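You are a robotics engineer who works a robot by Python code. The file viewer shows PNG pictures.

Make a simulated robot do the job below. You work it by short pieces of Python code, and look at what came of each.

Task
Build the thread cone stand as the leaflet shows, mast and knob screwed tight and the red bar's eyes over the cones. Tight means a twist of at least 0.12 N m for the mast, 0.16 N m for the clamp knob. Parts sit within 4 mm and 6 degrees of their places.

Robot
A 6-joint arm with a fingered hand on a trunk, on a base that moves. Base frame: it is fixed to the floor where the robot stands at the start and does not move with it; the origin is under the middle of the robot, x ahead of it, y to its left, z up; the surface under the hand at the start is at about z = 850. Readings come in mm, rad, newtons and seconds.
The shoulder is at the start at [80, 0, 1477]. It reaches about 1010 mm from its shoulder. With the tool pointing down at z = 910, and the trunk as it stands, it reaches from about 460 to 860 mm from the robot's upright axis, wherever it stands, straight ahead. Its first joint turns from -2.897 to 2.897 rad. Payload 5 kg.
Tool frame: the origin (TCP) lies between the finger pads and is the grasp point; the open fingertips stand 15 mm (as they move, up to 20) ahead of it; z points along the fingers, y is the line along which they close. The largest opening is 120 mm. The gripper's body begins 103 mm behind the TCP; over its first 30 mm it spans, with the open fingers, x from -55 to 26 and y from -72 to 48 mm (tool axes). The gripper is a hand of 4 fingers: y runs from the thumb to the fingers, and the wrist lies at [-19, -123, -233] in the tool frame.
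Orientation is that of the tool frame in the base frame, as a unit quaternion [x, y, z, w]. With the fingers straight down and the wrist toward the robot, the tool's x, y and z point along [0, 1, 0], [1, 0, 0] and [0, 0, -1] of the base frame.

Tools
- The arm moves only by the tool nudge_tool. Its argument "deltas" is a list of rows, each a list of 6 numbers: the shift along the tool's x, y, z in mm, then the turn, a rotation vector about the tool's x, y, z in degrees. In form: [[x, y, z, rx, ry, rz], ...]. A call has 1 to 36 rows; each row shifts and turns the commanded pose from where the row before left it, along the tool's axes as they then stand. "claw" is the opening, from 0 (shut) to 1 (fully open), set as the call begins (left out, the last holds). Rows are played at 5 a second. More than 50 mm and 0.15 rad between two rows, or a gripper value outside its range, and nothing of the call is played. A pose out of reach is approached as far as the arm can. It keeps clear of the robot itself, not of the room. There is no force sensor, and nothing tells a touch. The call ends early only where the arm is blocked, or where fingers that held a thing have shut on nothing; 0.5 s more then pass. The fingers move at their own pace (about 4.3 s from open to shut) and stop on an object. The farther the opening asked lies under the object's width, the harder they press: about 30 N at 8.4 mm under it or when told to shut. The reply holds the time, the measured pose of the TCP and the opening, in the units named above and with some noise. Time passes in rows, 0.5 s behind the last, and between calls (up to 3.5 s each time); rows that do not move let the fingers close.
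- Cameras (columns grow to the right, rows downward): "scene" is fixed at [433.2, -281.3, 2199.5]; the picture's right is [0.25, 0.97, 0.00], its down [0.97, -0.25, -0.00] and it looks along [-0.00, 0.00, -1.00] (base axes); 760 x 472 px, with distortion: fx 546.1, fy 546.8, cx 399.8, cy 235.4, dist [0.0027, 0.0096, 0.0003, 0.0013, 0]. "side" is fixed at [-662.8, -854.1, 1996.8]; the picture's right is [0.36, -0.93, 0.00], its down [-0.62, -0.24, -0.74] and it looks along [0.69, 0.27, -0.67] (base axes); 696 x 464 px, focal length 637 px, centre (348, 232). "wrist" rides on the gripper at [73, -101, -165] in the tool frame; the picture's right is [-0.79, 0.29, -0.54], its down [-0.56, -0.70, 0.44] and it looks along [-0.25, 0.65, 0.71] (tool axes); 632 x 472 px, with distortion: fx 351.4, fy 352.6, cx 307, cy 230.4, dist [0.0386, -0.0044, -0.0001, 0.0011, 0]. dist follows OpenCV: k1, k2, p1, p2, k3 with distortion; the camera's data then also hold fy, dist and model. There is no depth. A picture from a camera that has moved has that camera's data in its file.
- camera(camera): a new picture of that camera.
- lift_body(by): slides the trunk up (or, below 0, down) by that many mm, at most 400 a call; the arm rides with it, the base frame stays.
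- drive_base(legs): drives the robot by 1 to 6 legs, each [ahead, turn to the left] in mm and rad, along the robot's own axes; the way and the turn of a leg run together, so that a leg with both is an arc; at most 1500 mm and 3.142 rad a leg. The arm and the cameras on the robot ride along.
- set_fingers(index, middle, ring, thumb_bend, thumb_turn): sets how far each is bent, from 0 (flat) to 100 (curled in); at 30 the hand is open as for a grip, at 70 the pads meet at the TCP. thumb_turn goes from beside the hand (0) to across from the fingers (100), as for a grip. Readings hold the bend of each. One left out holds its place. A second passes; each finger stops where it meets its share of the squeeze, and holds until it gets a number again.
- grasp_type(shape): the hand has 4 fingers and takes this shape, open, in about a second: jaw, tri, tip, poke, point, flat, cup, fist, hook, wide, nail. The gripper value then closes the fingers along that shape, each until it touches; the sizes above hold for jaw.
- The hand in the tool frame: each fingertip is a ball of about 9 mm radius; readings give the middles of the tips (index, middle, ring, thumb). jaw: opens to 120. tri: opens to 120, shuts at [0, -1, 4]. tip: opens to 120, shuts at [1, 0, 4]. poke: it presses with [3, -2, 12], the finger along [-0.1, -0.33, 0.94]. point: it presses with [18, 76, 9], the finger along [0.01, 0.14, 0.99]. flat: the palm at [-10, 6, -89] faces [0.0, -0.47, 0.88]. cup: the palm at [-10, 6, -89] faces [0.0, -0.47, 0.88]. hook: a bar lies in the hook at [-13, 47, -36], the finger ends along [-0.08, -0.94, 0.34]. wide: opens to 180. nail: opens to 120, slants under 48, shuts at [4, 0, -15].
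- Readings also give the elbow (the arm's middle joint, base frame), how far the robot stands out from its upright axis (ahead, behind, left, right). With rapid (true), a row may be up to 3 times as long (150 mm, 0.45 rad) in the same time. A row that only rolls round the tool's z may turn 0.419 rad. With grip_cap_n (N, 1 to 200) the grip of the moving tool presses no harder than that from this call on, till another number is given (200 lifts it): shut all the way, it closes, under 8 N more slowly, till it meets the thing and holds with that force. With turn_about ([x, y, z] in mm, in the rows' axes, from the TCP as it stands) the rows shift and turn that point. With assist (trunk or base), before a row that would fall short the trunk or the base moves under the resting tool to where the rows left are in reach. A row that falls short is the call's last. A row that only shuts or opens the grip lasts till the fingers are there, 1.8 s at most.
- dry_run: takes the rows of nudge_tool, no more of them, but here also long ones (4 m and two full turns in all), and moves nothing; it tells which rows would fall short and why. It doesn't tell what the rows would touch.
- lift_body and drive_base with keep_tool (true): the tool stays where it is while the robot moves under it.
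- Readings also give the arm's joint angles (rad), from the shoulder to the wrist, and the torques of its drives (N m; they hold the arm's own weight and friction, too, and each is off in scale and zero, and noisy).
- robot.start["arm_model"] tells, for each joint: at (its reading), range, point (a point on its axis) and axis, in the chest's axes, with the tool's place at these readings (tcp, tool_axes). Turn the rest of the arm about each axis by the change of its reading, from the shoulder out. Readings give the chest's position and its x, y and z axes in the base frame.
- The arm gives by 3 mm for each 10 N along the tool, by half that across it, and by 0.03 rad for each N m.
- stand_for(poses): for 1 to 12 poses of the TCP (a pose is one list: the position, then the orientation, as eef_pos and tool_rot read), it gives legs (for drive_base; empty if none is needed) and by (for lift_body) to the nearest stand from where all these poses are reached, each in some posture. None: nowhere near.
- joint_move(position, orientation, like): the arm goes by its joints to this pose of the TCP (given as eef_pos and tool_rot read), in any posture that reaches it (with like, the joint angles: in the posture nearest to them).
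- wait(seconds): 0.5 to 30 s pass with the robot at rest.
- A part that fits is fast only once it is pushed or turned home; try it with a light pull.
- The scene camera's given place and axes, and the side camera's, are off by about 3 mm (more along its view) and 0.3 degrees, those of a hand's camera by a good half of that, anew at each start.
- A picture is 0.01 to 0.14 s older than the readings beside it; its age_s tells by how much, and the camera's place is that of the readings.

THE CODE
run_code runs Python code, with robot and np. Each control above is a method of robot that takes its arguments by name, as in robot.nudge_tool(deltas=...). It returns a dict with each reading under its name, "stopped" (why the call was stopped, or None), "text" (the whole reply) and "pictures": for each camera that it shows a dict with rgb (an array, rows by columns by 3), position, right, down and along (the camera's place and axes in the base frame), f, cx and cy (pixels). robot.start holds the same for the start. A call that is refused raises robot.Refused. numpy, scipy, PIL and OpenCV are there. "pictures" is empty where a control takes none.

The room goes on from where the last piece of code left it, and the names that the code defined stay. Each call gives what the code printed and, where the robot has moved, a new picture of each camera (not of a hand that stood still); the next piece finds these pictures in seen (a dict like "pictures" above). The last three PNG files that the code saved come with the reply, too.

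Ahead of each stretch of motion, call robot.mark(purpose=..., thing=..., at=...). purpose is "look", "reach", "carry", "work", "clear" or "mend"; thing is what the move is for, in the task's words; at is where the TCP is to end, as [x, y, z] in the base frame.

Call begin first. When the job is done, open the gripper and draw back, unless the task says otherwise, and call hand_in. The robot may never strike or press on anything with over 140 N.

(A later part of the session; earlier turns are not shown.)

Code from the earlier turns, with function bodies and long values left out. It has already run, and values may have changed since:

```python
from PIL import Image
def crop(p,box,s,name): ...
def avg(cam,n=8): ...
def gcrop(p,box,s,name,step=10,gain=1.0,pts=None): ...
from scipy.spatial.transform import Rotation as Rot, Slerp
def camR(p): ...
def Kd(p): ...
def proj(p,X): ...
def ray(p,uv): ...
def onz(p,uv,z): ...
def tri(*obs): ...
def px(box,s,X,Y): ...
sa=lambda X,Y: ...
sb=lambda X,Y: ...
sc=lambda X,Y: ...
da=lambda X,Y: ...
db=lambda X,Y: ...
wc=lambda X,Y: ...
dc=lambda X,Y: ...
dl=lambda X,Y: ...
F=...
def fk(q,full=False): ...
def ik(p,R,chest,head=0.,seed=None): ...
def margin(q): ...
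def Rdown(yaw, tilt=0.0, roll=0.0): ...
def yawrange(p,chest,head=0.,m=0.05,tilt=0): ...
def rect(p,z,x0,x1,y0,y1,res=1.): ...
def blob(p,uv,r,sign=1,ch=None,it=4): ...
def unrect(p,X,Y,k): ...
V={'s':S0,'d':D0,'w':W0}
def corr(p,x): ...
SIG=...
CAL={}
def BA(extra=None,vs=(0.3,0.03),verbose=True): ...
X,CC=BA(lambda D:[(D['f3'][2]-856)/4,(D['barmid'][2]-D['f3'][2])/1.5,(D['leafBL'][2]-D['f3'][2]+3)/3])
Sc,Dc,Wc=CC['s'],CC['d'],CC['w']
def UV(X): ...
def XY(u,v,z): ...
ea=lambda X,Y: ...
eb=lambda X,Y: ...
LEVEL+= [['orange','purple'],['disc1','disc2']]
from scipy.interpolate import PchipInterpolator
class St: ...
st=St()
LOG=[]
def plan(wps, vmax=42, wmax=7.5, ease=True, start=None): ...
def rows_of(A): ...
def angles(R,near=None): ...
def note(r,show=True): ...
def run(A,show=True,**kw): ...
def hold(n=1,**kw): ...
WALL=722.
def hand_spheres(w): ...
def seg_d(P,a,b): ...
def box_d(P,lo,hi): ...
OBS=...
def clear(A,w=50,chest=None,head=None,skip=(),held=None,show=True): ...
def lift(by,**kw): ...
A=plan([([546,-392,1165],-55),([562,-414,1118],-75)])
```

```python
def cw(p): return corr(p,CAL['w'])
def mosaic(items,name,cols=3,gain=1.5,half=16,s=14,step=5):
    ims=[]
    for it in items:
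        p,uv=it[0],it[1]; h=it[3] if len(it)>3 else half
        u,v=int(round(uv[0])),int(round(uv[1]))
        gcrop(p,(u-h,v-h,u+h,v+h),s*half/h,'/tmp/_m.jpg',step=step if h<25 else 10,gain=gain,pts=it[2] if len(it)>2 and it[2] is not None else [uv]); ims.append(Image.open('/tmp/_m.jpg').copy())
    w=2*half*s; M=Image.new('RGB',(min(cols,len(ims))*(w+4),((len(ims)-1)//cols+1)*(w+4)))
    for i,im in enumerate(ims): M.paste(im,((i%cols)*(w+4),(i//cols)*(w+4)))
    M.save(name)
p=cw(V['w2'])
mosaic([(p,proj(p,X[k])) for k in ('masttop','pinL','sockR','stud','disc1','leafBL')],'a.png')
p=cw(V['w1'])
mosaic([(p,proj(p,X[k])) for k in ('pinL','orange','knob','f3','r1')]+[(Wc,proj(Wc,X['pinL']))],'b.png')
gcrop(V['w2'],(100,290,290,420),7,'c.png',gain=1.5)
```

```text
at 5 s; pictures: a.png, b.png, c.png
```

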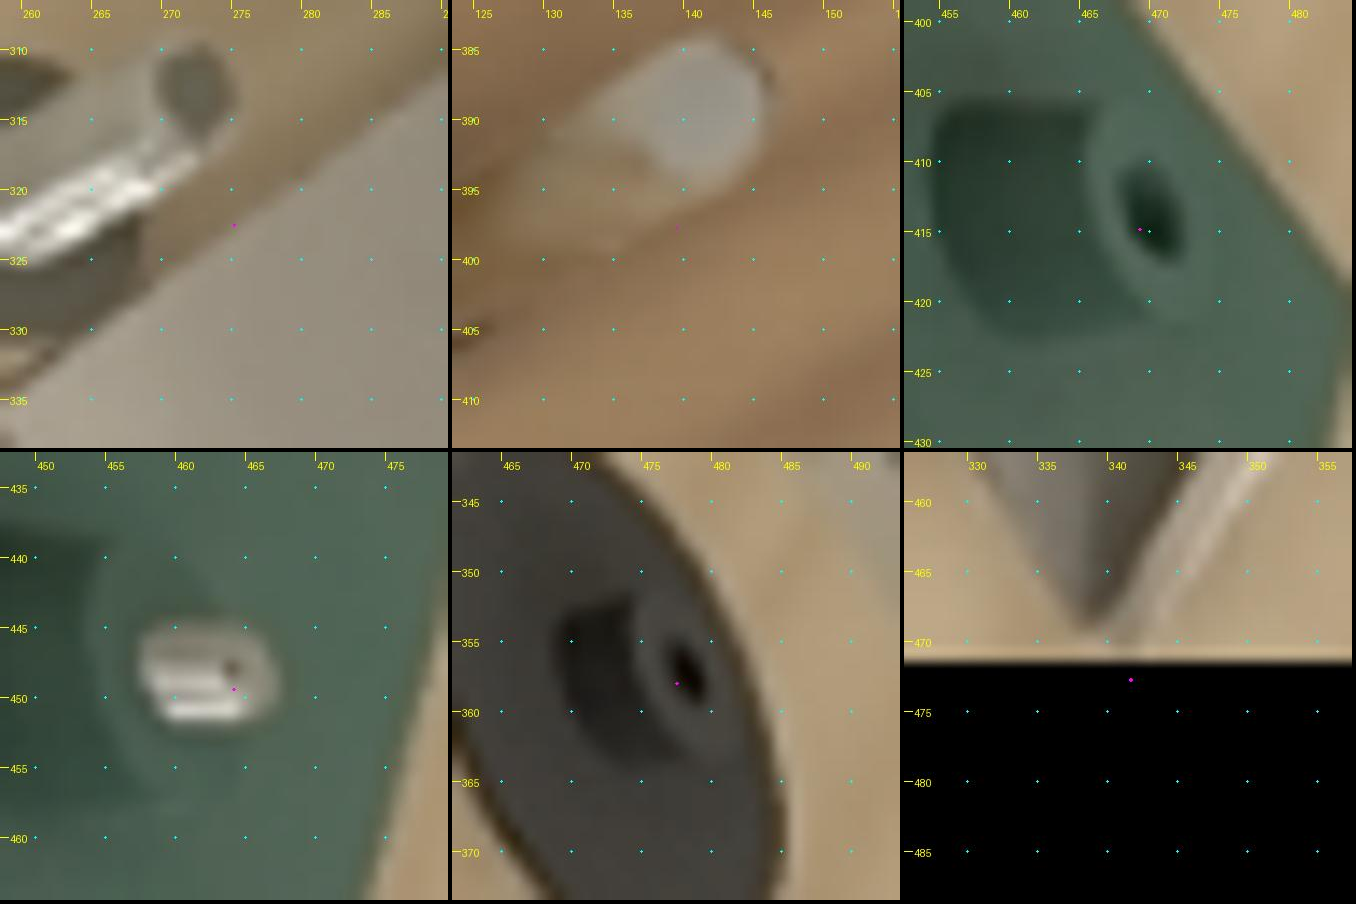

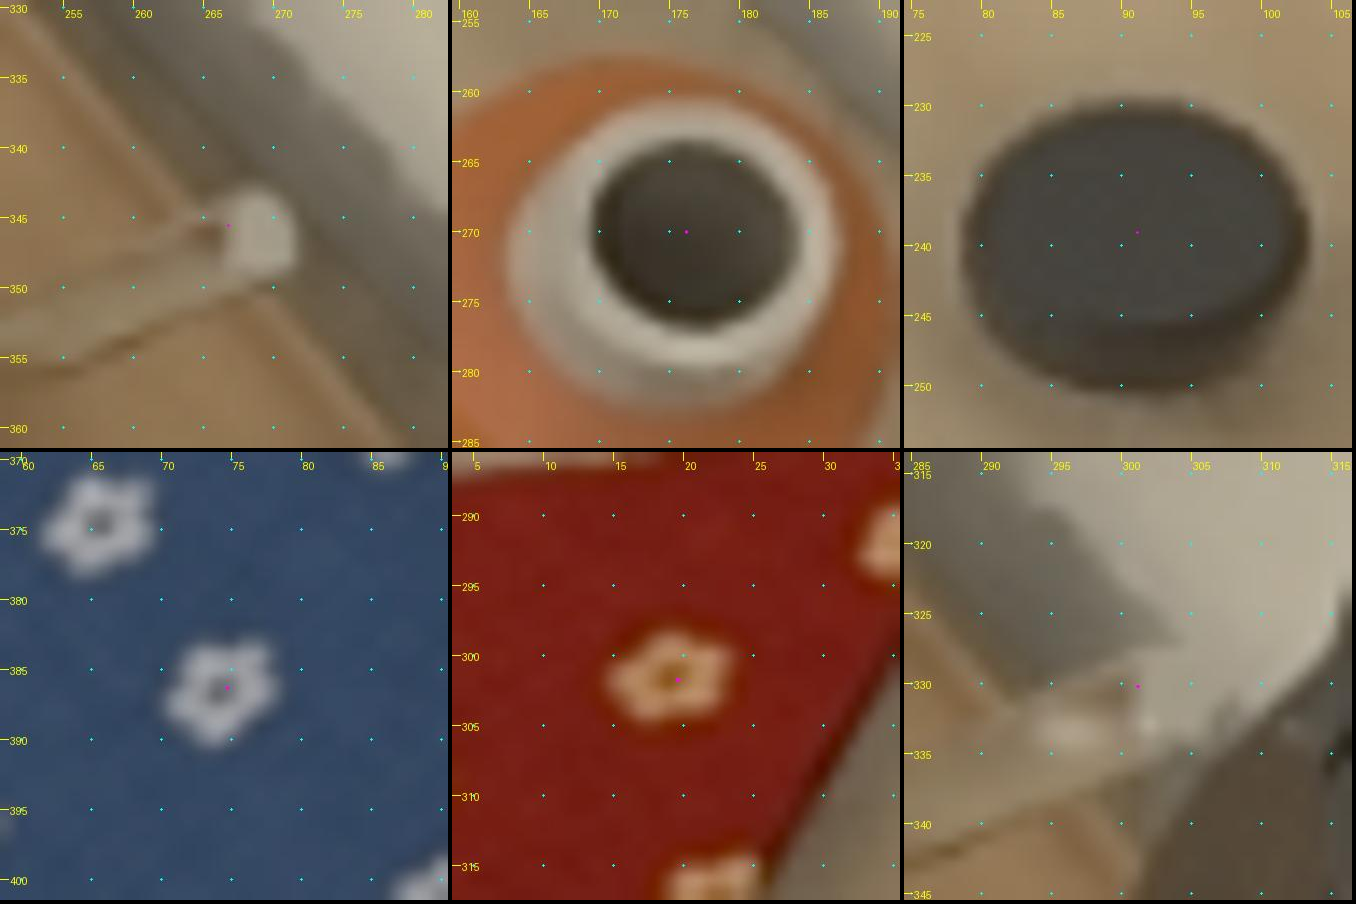

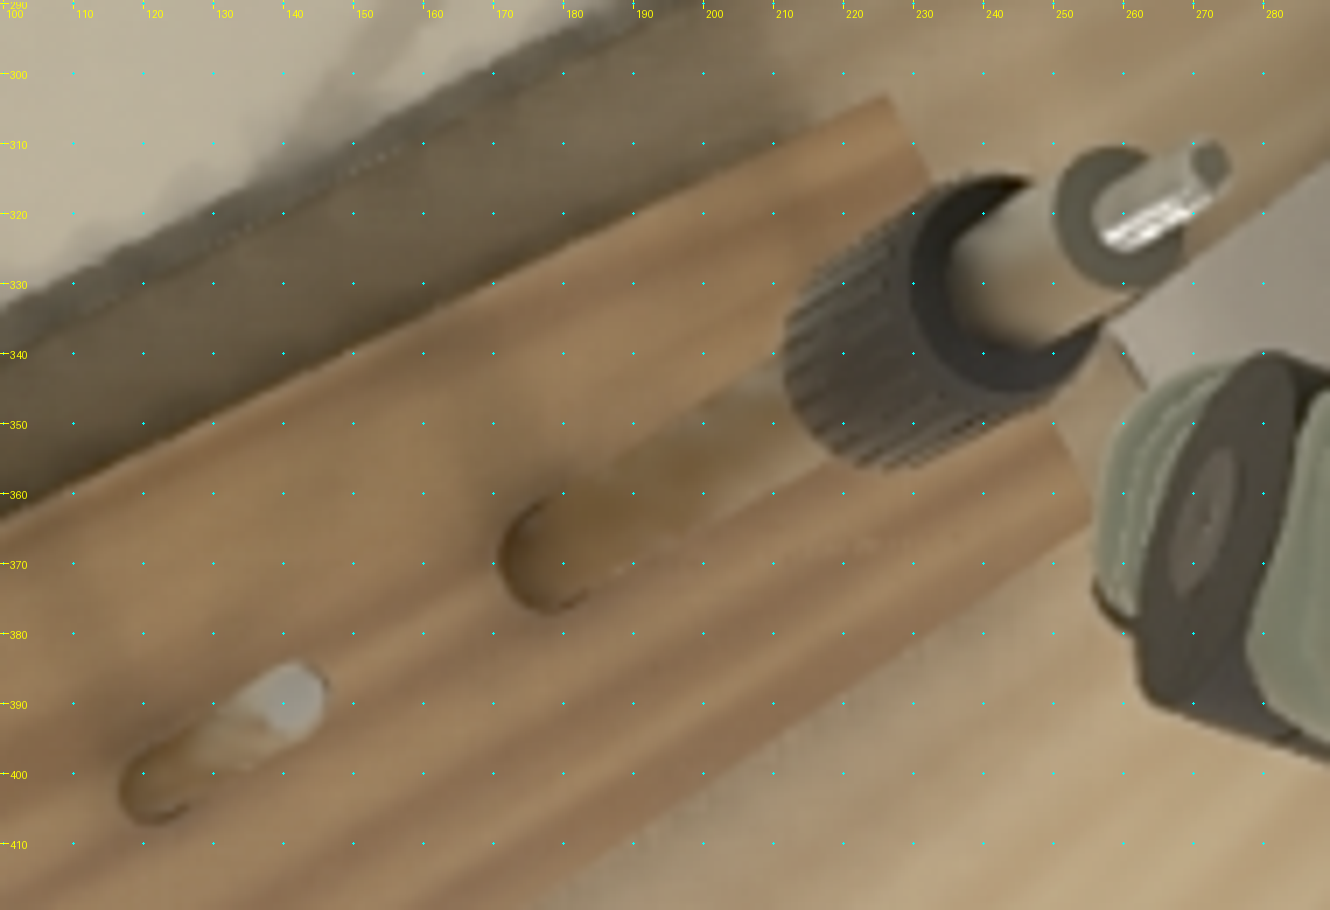

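```python
F['masttop']['w2']=(272.3,313.0); F['pinL']['w2']=(141.7,389.2); F['pinL']['w1']=(269.2,346.0); F['pinL']['w']=(303.5,331)
F['sockR']['w2']=(470.1,413.5); F['stud']['w2']=(465.6,447.9); F['disc1']['w2']=(478.2,356.9)
p=cw(V['w1'])
for k in ('f1','f2','f3','f4','f5','r1'): F[k]['w1']=blob(p,proj(p,X[k]),5.5,1,1)
F['orange']['w1']=(176.8,270.3); F['knob']['w1']=(91.6,238.0)
gc=lambda X,Y:px((100,290),7,X,Y)
F['blk1']=dict(w=wc(603,726),w2=(109,461.5),d=db(657,648)); F['blk2']=dict(w=wc(815,523),w2=(73.3,378),d=db(826,515)); F['blk3']=dict(w2=gc(887,93),s=sb(77,1155))
for k in ('blk1','blk2','blk3'): SIG[k]=.8
LEVEL.append(['blk1','blk2','blk3'])
EX=lambda D:[(D['f3'][2]-856)/4,(D['barmid'][2]-D['f3'][2])/1.5,(D['leafBL'][2]-D['f3'][2]+3)/3]
X,CC=BA(EX,vs=(0.7,0.08))
```

```text
{'s': array([ 0.226,  1.544, -6.793, -0.1  ,  0.167,  0.258]), 'd': array([ 0.17 , -0.293, -2.957, -0.253, -0.032,  0.001]), 'w': array([ 1.738,  2.78 ,  2.579,  0.035,  0.017, -0.037])} sd w [1.404 1.372 1.671 0.129 0.115 0.126]
w [ 0.481 -0.066 -0.328 -0.009  0.01   0.046]
w1 [-0.225  0.017  0.588  0.018  0.026 -0.038]
w2 [ 0.029  0.433 -0.043 -0.002 -0.033 -0.016]
sockL [ 186.3 -545.3  881.6] [1.5 1.3 2.5] {'s': (-0.1, 0.0), 'd': (-0.1, -0.0)}
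sockR [ 166.6 -673.9  881.6] [1.6 1.5 2.5] {'s': (-0.1, -0.1), 'd': (-0.1, -0.0), 'w2': (-0.1, -0.1)}
stud [ 176.9 -609.5  892.6] [1.7 1.5 2.6] {'s': (-0.1, -0.3), 'd': (0.0, -0.2), 'w2': (-0.1, -0.0)}
c1 [ 140.5 -493.4  859.5] [2.  1.7 2.8] {'s': (-0.3, 0.2), 'd': (-0.4, 0.0)}
c2 [ 246.7 -510.   859.5] [1.9 1.7 2.8] {'s': (-0.1, 0.1), 'd': (-0.1, 0.1)}
c3 [ 214.4 -725.5  859.5] [2.1 2.  2.8] {'s': (0.1, -0.3), 'd': (0.2, -0.2)}
c4 [ 107.4 -709.   859.5] [2.2 2.  2.8] {'s': (0.2, 0.0), 'd': (0.1, 0.1)}
disc1 [ 152.3 -806.2  866. ] [1.8 1.9 2.6] {'s': (0.1, -0.0), 'd': (0.1, 0.0), 'w2': (0.0, 0.0)}
orange [ 604.7 -231.   961.9] [1.3 1.1 2.5] {'s': (0.1, -0.0), 'd': (0.1, -0.1), 'w': (0.2, 0.2), 'w1': (-0.2, -0.1)}
knob [ 630.  -124.4  863.7] [1.9 1.6 3.5] {'s': (0.3, 0.2), 'd': (-0.1, -0.1), 'w': (0.3, -0.2), 'w1': (-0.2, 0.5)}
pinL [ 582.6 -366.8  962.4] [1.1 1.  2.5] {'s': (0.1, 0.0), 'd': (0.2, -0.1), 'w': (0.1, -0.2), 'w2': (-0.1, -0.1), 'w1': (-0.2, 0.5)}
pinR [ 545.6 -470.3  962.4] [1.2 1.4 2.5] {'s': (0.5, 0.1), 'w': (0.2, 0.1)}
masttop [ 564.1 -418.5 1085.2] [1.1 1.2 2.4] {'s': (-0.2, 1.0), 'd': (-0.1, 0.1), 'w2': (0.1, 0.2)}
barmid [ 248.7 -281.3  857.3] [1.3 1.2 2.5] {'s': (-0.0, 0.0), 'd': (-0.0, -0.0)}
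bareye [ 232.3 -344.5  857.3] [1.4 1.2 2.5] {'s': (0.0, 0.0), 'd': (0.0, 0.0)}
leafTL [ 473.4 -511.5 1114.5] [2.1 1.9 3. ] {'s': (-0.0, -0.1), 'd': (0.0, -0.2)}
leafBL [ 325.9 -475.   854.2] [2.3 2.1 3.2] {'s': (-0.0, -0.1), 'd': (0.0, -0.1)}
leafBR [ 220.2 -881.8  854.2] [2.6 2.6 3.2] {'s': (0.1, 0.2), 'd': (-0.0, 0.2)}
leafTR [ 366.9 -919.8 1114.5] [2.5 2.6 3. ] {'s': (-0.0, 0.2), 'd': (-0.1, 0.2)}
f1 [ 492.9 -186.5  857. ] [1.1 1.2 2.5] {'s': (-0.1, 0.0), 'w': (-0.1, 0.0), 'w1': (0.1, -0.0)}
f2 [ 488.9 -200.5  857. ] [1.1 1.2 2.5] {'s': (0.0, 0.0), 'd': (-0.1, 0.1), 'w': (-0.0, -0.0), 'w1': (0.0, 0.0)}
f3 [ 482.5 -215.1  857. ] [1.1 1.2 2.5] {'s': (-0.1, 0.1), 'd': (-0.2, -0.1), 'w': (-0.0, -0.0), 'w1': (0.0, 0.0)}
f4 [ 476.1 -237.8  857. ] [1.1 1.1 2.5] {'s': (-0.1, 0.1), 'd': (0.1, 0.0), 'w': (-0.1, 0.0), 'w1': (-0.0, -0.0)}
f5 [ 467.  -205.4  857. ] [1.1 1.2 2.5] {'s': (0.1, -0.1), 'd': (0.0, 0.0), 'w': (-0.0, 0.0), 'w1': (0.0, -0.0)}
r1 [ 531.3 -115.7  857. ] [1.3 1.4 2.5] {'s': (-0.0, -0.1), 'd': (0.0, -0.1), 'w': (-0.0, -0.0), 'w1': (0.1, 0.0)}
r2 [ 516.1 -107.   857. ] [1.4 1.5 2.5] {'s': (0.1, -0.0), 'd': (0.1, 0.1)}
r3 [ 501.8 -104.4  857. ] [1.3 1.5 2.5] {'s': (-0.1, 0.0), 'd': (-0.1, -0.0)}
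g1 [ 425.2 -157.9  857. ] [1.3 1.4 2.5] {'s': (0.0, -0.1), 'd': (0.1, -0.1)}
g2 [ 372.5 -146.5  857. ] [1.3 1.4 2.5] {'s': (-0.0, -0.0), 'd': (-0.0, -0.0)}
purple [697.9 340.6 961.9] [2.4 2.9 2.5] {'s': (0.1, -0.0), 'd': (0.1, 0.1)}
disc2 [712.6 233.6 866. ] [2.2 2.6 2.6] {'s': (-0.1, 0.1), 'd': (-0.2, -0.0)}
blk1 [ 552.3 -330.6  875.4] [1.4 1.3 3.2] {'w': (7.7, -2.8), 'w2': (1.0, 1.7), 'd': (-0.3, 0.7)}
blk2 [ 628.9 -356.2  875.5] [1.4 1.2 3.2] {'w': (-2.0, 0.5), 'w2': (-0.2, -1.1), 'd': (-0.2, 1.1)}
blk3 [ 574.8 -509.9  875.5] [1.4 1.7 3.2] {'w2': (-0.3, 0.1), 's': (-0.6, -0.2)}
at 5 s; pictures: none, as the robot has not moved
```

```python
for k in ('blk1','blk2'): F[k].pop('w')
F['masttop'].pop('s')
X,CC=BA(EX,vs=(0.7,0.08),verbose=False); print(X['masttop'],X['pinL'],X['stud'])
# camera in tool
for k,a in (('w',(0,0,0)),('w1',(0,0,0)),('w2',(-75,0,0))):
    print(k,(camR(V[k])@Rdown(*a)).ravel())
for k,r in (('w',robot.start),('w1',LOG[0][2]),('w2',LOG[2][2])):
    R=Rot.from_quat(r['tool_rot']).as_matrix(); print(k,(camR(V[k])@R).ravel(), R.T@(V[k]['position']-r['eef_pos']))
    pf,Rf=fk(np.array(r['joint angles'])); print('   fk',pf+r['chest position'],r['eef_pos'],Rf.T@(V[k]['position']-pf-r['chest position']))
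RCT=Rot.from_matrix([camR(V[k])@Rot.from_quat(r['tool_rot']).as_matrix() for k,r in (('w',robot.start),('w1',LOG[0][2]),('w2',LOG[2][2]))]).mean().as_matrix()
def toolcam(pic,pos,x=None):
    q=dict(pic); q['position']=np.array(pos,float); q['right'],q['down'],q['along']=RCT
    return q if x is None else corr(q,x)
def ball(p,c,r,n=40):
    c=np.array(c,float); d=c-p['position']; L=np.linalg.norm(d); d/=L; a=np.cross(d,[0.3,0.5,1]); a/=np.linalg.norm(a); b=np.cross(d,a); t=np.linspace(0,2*np.pi,n,endpoint=False)[:,None]
    return proj(p,c+r*(np.cos(t)*a+np.sin(t)*b))
its=[]
for pos,x in (([73,-101,-165],None),([71.6,-100.8,-163.5],CAL['w']),([73,-101,-165],CAL['w'])):
    p=toolcam(V['w2'],pos,x); t=LOG[2][2]['fingertips']
    pts=np.vstack([ball(p,c,9) for c in t])
    its.append((p,(314,260),pts,34)); its.append((p,(275,365),pts,34))
    p=toolcam(V['w1'],pos,x); t=LOG[0][2]['fingertips']; its.append((p,(250,436),np.vstack([ball(p,c,9) for c in t]),34))
mosaic(its,'a.png')
```

```text
{'s': array([ 0.448,  0.51 , -6.294, -0.127,  0.176,  0.205]), 'd': array([ 0.067, -0.397, -2.525, -0.239, -0.05 , -0.043]), 'w': array([ 1.061,  2.332,  2.157,  0.001,  0.046, -0.047])} sd w [1.339 1.333 1.632 0.13  0.116 0.127]
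[ 564.996 -418.034 1085.583] [ 582.927 -366.597  961.706] [ 177.266 -609.014  892.869]
w [-0.789  0.289 -0.541 -0.56  -0.701  0.442 -0.251  0.652  0.715]
w1 [-0.791  0.289 -0.54  -0.559 -0.701  0.444 -0.25   0.652  0.715]
w2 [-0.788  0.283 -0.546 -0.559 -0.7    0.444 -0.256  0.655  0.71 ]
w [-0.789  0.29  -0.542 -0.561 -0.701  0.44  -0.252  0.651  0.716] [  71.631 -100.869 -163.142]
   fk [ 520.417 -289.364 1104.419] [521.3, -289.5, 1105.2] [  71.423 -100.111 -163.876]
w1 [-0.79   0.29  -0.54  -0.559 -0.701  0.442 -0.251  0.651  0.716] [  70.731 -101.669 -163.044]
   fk [ 520.537 -290.445 1180.319] [521.5, -289.6, 1181.9] [  71.303 -100.974 -164.576]
w2 [-0.789  0.287 -0.544 -0.56  -0.699  0.444 -0.253  0.655  0.712] [  71.961 -100.678 -163.436]
   fk [ 562.627 -415.323 1117.329] [563.5, -416.3, 1117.4] [  72.725  -99.182 -163.63 ]
at 5 s; pictures: a.png
```

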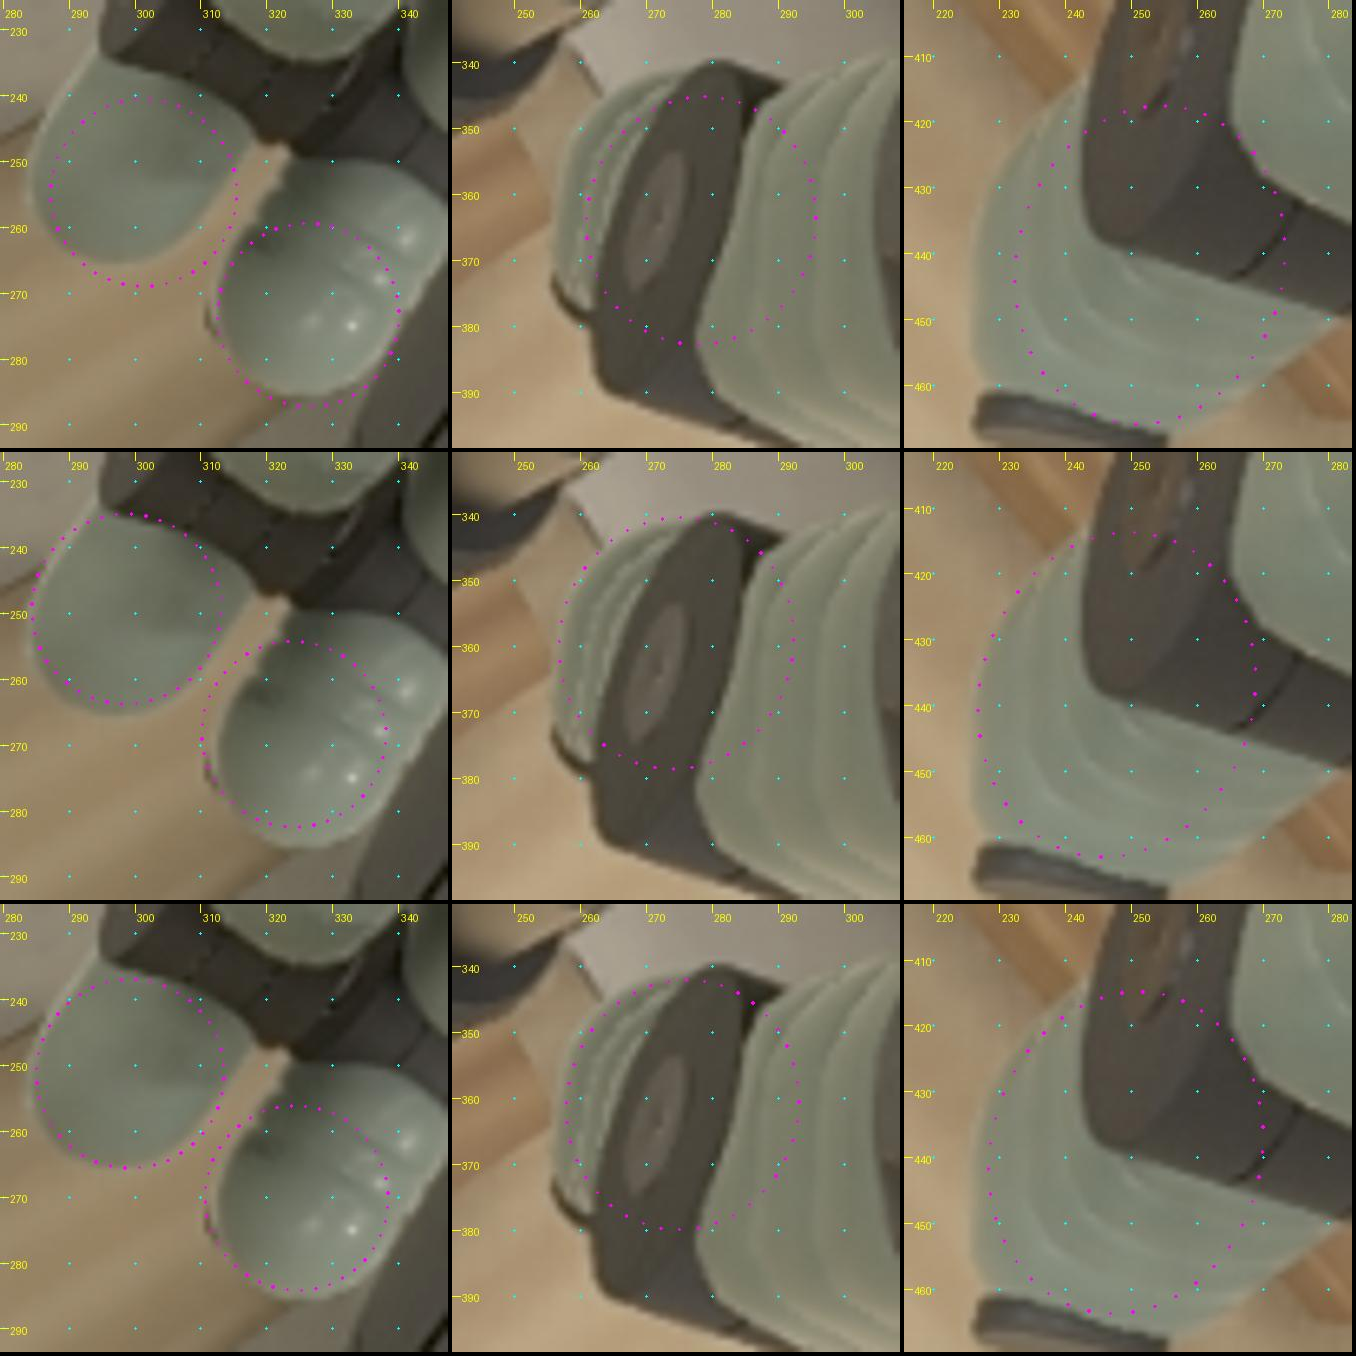

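```python
CPT=np.array([72,-100.7,-164.])
def toolpose(pic):
    R=camR(pic).T@RCT; return np.array(pic['position'])-R@CPT,R
def shot(name=None,n=5):
    p=avg('wrist',n); st.pic=p; st.tp,st.tR=toolpose(p)
    if name: V[name]=p
    print('tool',st.tp.round(1),angles(st.tR).round(2),'off',(st.tp-st.p).round(1)); return p
def circ(c,r,n=36,ax=(0,0,1.)):
    ax=np.array(ax,float); ax/=np.linalg.norm(ax); a=np.cross(ax,[1,0.1,0.01]); a/=np.linalg.norm(a); b=np.cross(ax,a); t=np.linspace(0,2*np.pi,n,endpoint=False)[:,None]
    return np.array(c,float)+r*(np.cos(t)*a+np.sin(t)*b)
Sc,Dc=CC['s'],CC['d']
p=CC['w2']; print('hole',onz(p,(179,368.3),X['blk3'][2]),'sleeve top',onz(p,(243.2,330.2),1045),'shoulder',onz(p,(259.6,320.7),1070))
shot()
tgt=np.array([564.8,-417.8,1035.])-1.2*st.R[:,1]
A=plan([(st.p+tgt-st.tp,-75)],vmax=25); clear(A,w=48,skip=('mast',))
run(A)
p=cw(shot('w3'))
m=X['masttop']
gcrop(p,(150,220,380,400),6,'a.png',gain=1.5,pts=proj(p,np.vstack([circ([m[0],m[1],z],r) for z,r in ((877,7),(1013,11),(1045,11))])))
```

```text
hole [ 564.17  -419.742  878.36 ] sleeve top [ 565.506 -416.439 1045.   ] shoulder [ 565.317 -416.75  1070.   ]
tool [ 563.5 -416.9 1117.2] [-75.19  -0.3   -0.17] off [ 1.5 -2.9 -0.8]
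5 rows {'jm': (0.43, 0, 4), 'wall': (24.45, 4, 7), 'leaf': (52.6, 2, 9), 'pinL': (68.11, 4, 3), 'pinR': (62.1, 4, 1)}
t 6.7 stop None pos [564.3, -413.8, 1035.9] err [ 1.3 -0.1  0.1] ang [-75.1   0.    0. ] w 47.6 bend [54.0, 54.0, 95.0, 55.0, 100.0] chest [0.3, -0.4, 1552.3] 
   tips [[10.7, 33.4, 4.0], [-10.7, 33.4, 5.2], [-32.7, -8.5, -65.6], [0.0, -34.0, 4.4]] tq [-0.51, 21.63, -0.77, 11.85, -1.09, 1.15, -0.16]
tool [ 565.7 -415.7 1037.1] [-75.03  -0.18   0.04] off [ 2.7 -2.   1.3]
at 7 s; pictures: scene, wrist, side, a.png
```

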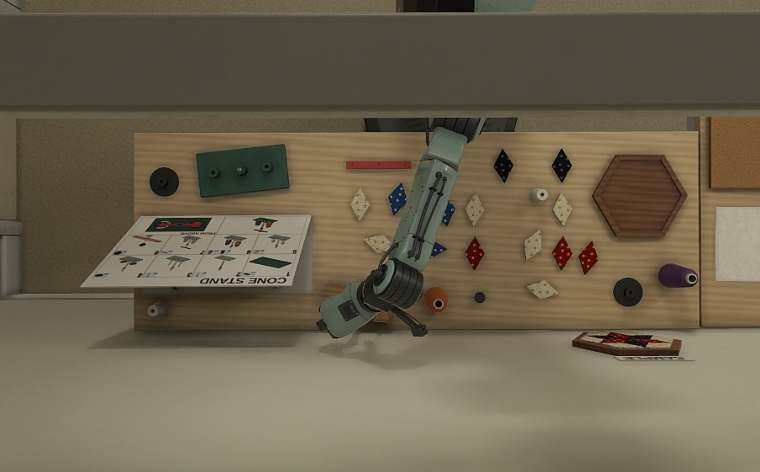

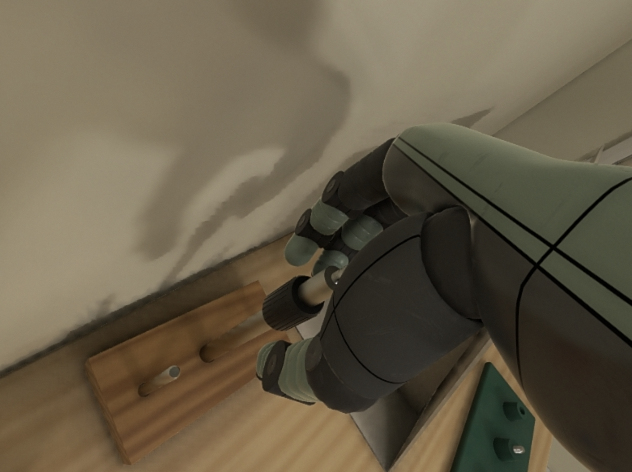

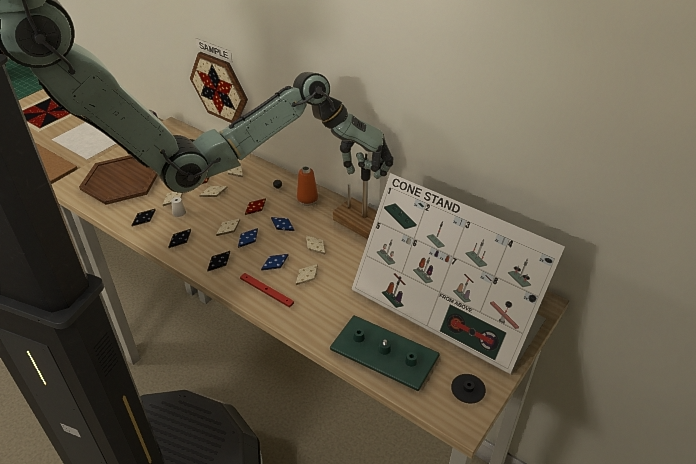

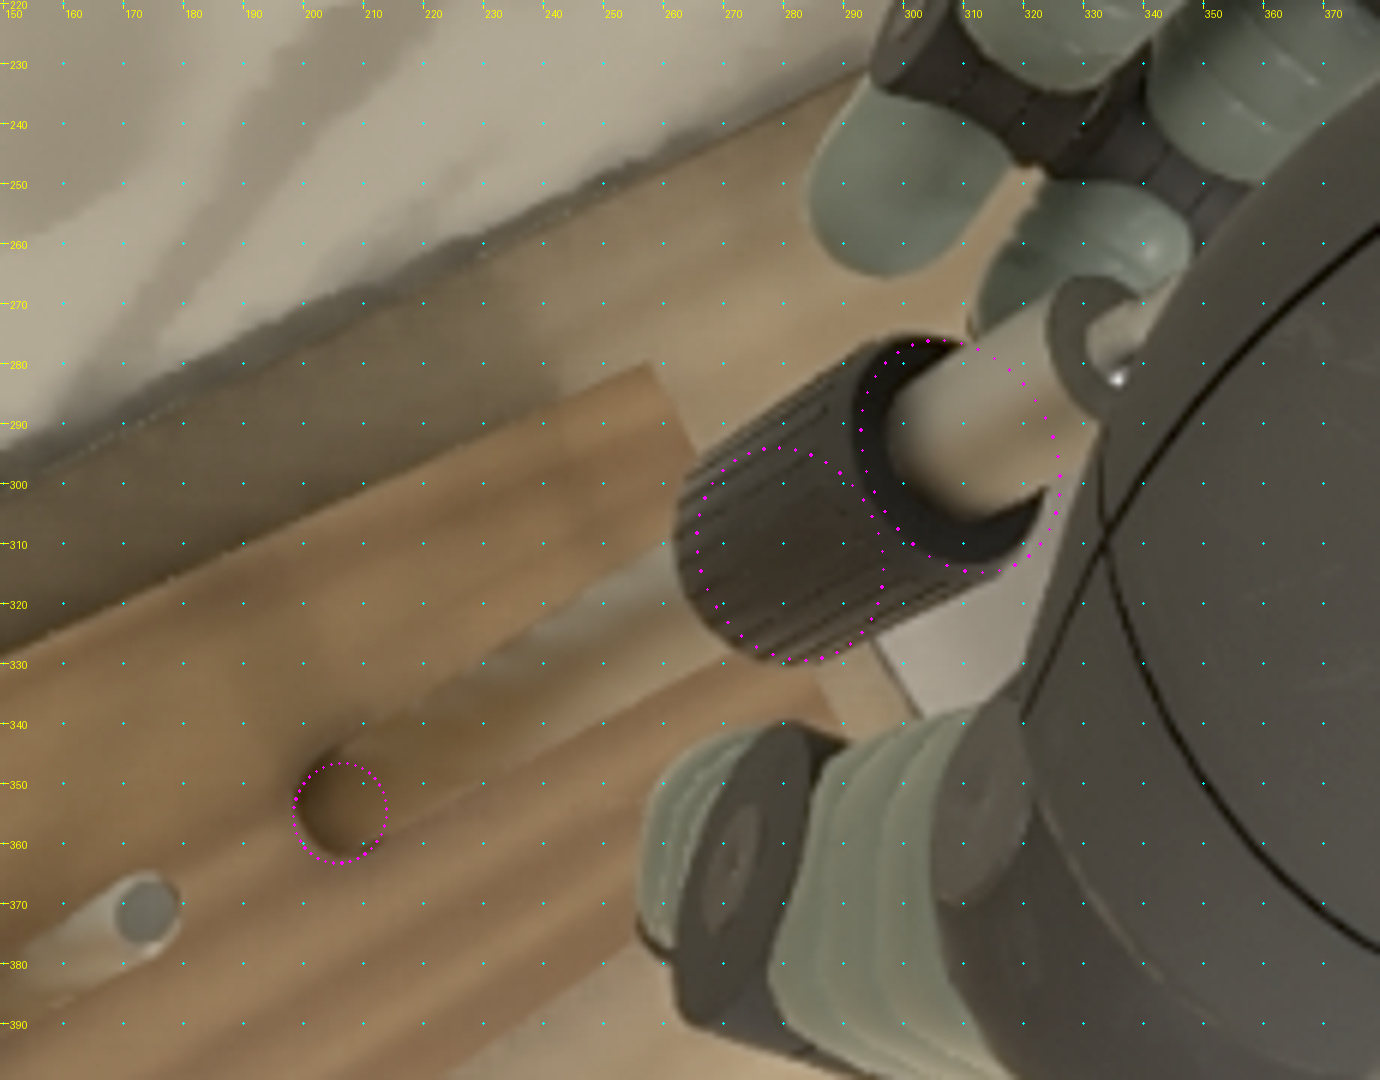

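```python
run(plan([(st.p+[0,-0.5,-4],-75)]).repeat(6,0),claw=0,grip_cap_n=20)
p=cw(shot('w4')); Dn=corr(avg('side',5),CAL['d'])
gcrop(p,(150,220,380,400),6,'a.png',gain=1.5,pts=proj(p,np.vstack([circ([m[0],m[1],z],r) for z,r in ((877,7),(1013,11),(1045,11))])))
gcrop(Dn,(320,110,410,230),9,'b.png',gain=1.5,pts=proj(Dn,[[m[0],m[1],z] for z in range(850,1090,10)]))
```

```text
t 8.4 stop None pos [563.1, -414.8, 1031.0] err [ 0.1 -0.6 -0.8] ang [-75.1   0.    0. ] w 17.0 bend [66.0, 66.0, 95.0, 63.0, 100.0] chest [0.3, -0.4, 1552.2] 
   tips [[10.8, 16.6, 4.2], [-11.2, 16.1, 5.2], [-33.3, -7.6, -65.8], [0.6, -20.5, 2.4]] tq [-0.68, 21.22, -0.93, 11.2, -1.24, 1.28, -0.01]
tool [ 565.2 -414.9 1032.9] [-75.02  -0.11   0.09] off [ 2.2 -0.7  1.1]
at 8 s; pictures: scene, wrist, side, a.png, b.png
```

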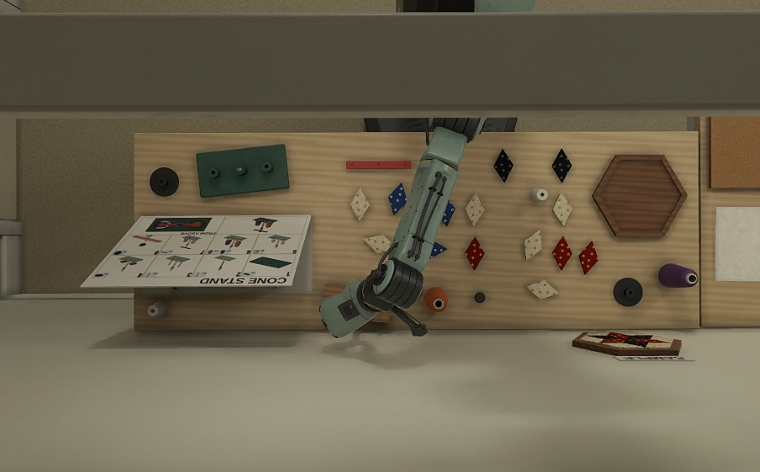

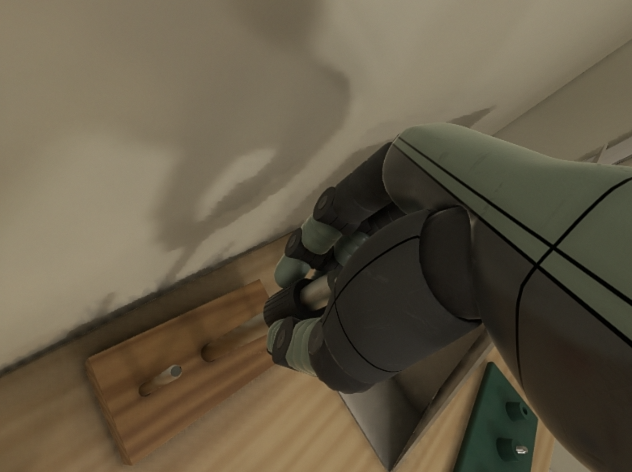

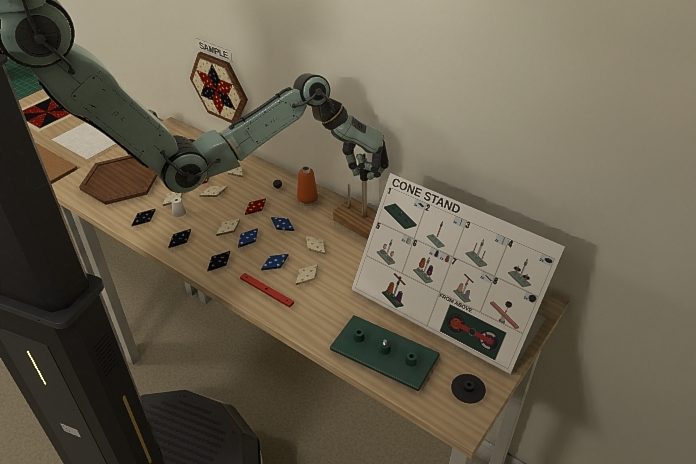

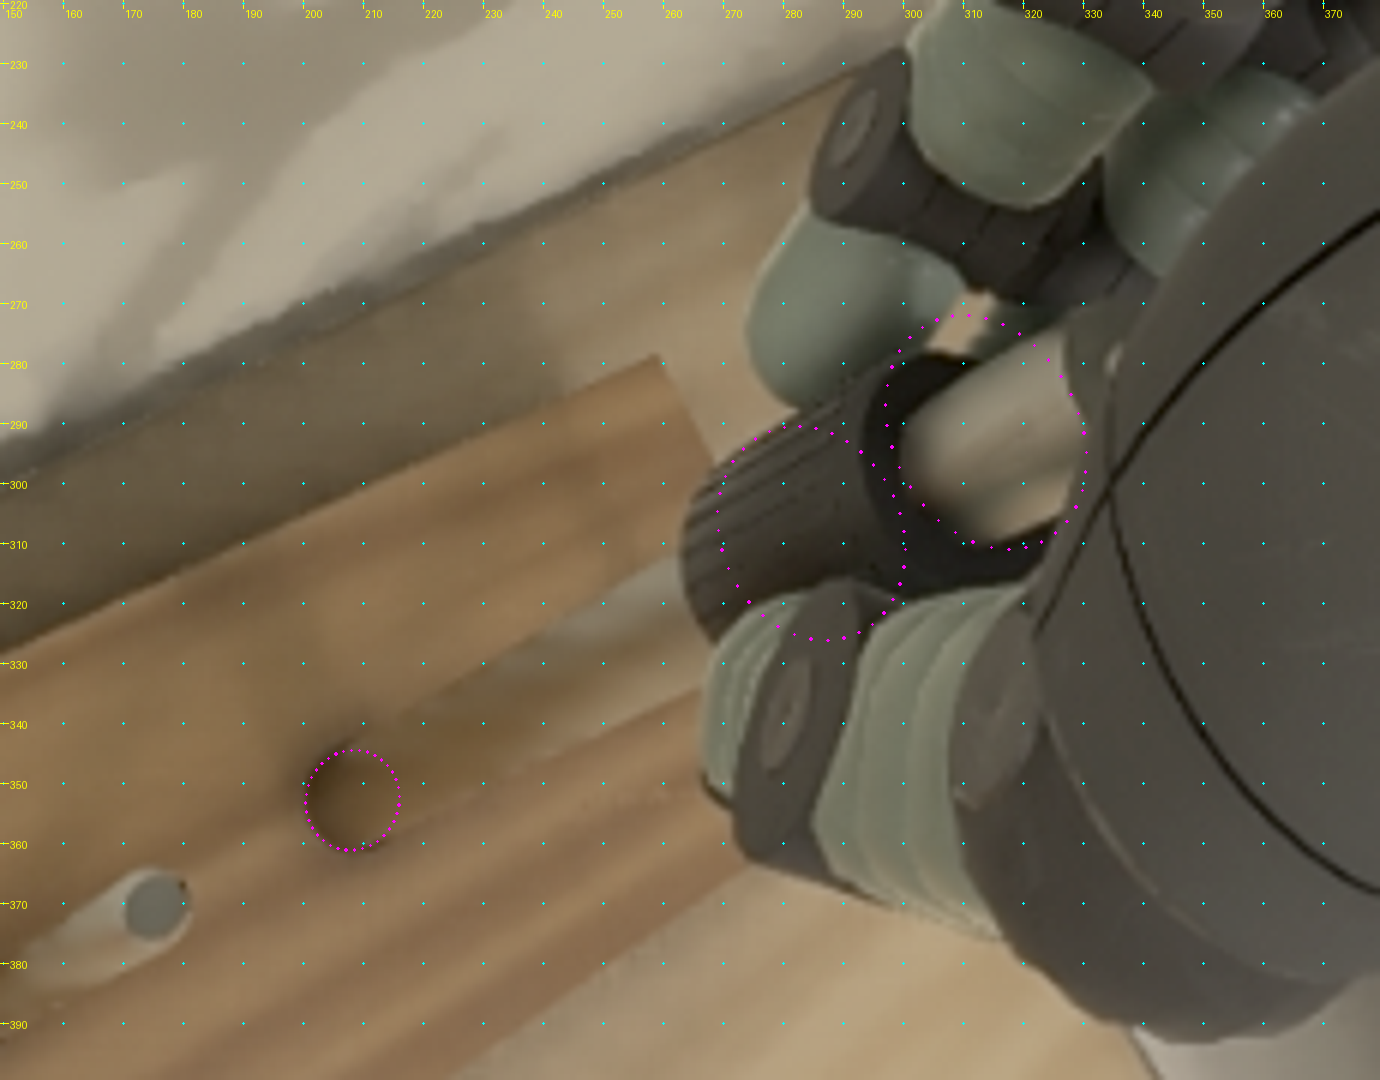

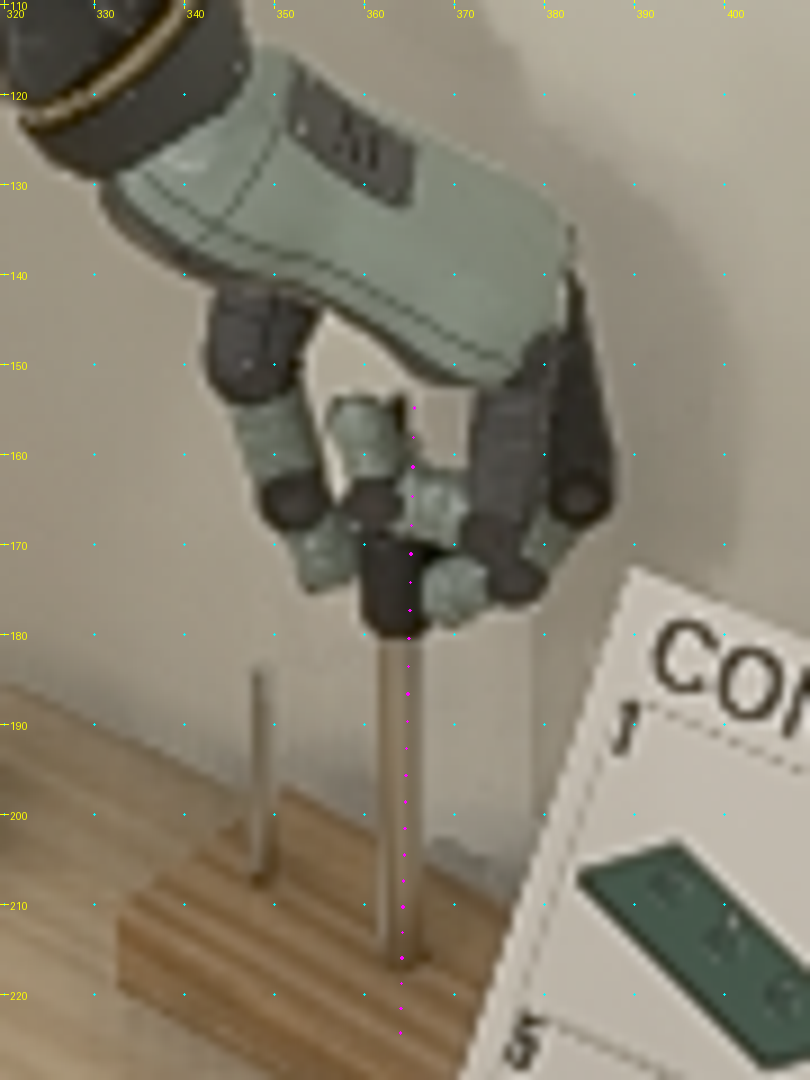

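```python
robot.mark(purpose='carry',thing='mast',at=[177,-609,1065])
OBS.pop('mast')
held=np.array([[0,0,z,8] for z in range(0,181,20)],float)
p0=st.p.copy()
A1=plan([(p0+[0,0,42],-75)],vmax=14)
run(A1)
p=cw(shot('w5')); Dn=corr(avg('side',5),CAL['d']); D5=Dn
ax=np.array([st.tp+st.tR@[0,0,z] for z in range(0,191,10)])
gcrop(p,(150,220,380,400),6,'a.png',gain=1.5,pts=proj(p,ax))
gcrop(Dn,(320,110,410,230),9,'b.png',gain=1.5,pts=proj(Dn,ax))
```

```text
t 9.7 stop None pos [562.9, -414.6, 1074.7] err [-0.1 -0.4  0.9] ang [-75.1   0.    0. ] w 14.9 bend [65.0, 66.0, 100.0, 64.0, 100.0] chest [0.4, -0.5, 1552.2] 
   tips [[12.3, 16.4, 4.2], [-12.1, 15.6, 3.9], [-33.0, -5.7, -78.0], [-0.5, -17.6, 2.8]] tq [-0.43, 22.26, -1.34, 10.55, -1.17, 1.21, -0.02]
tool [ 563.  -414.7 1073.8] [-75.01  -0.15   0.07] off [-0.  -0.4  0. ]
at 10 s; pictures: scene, wrist, side, a.png, b.png
```

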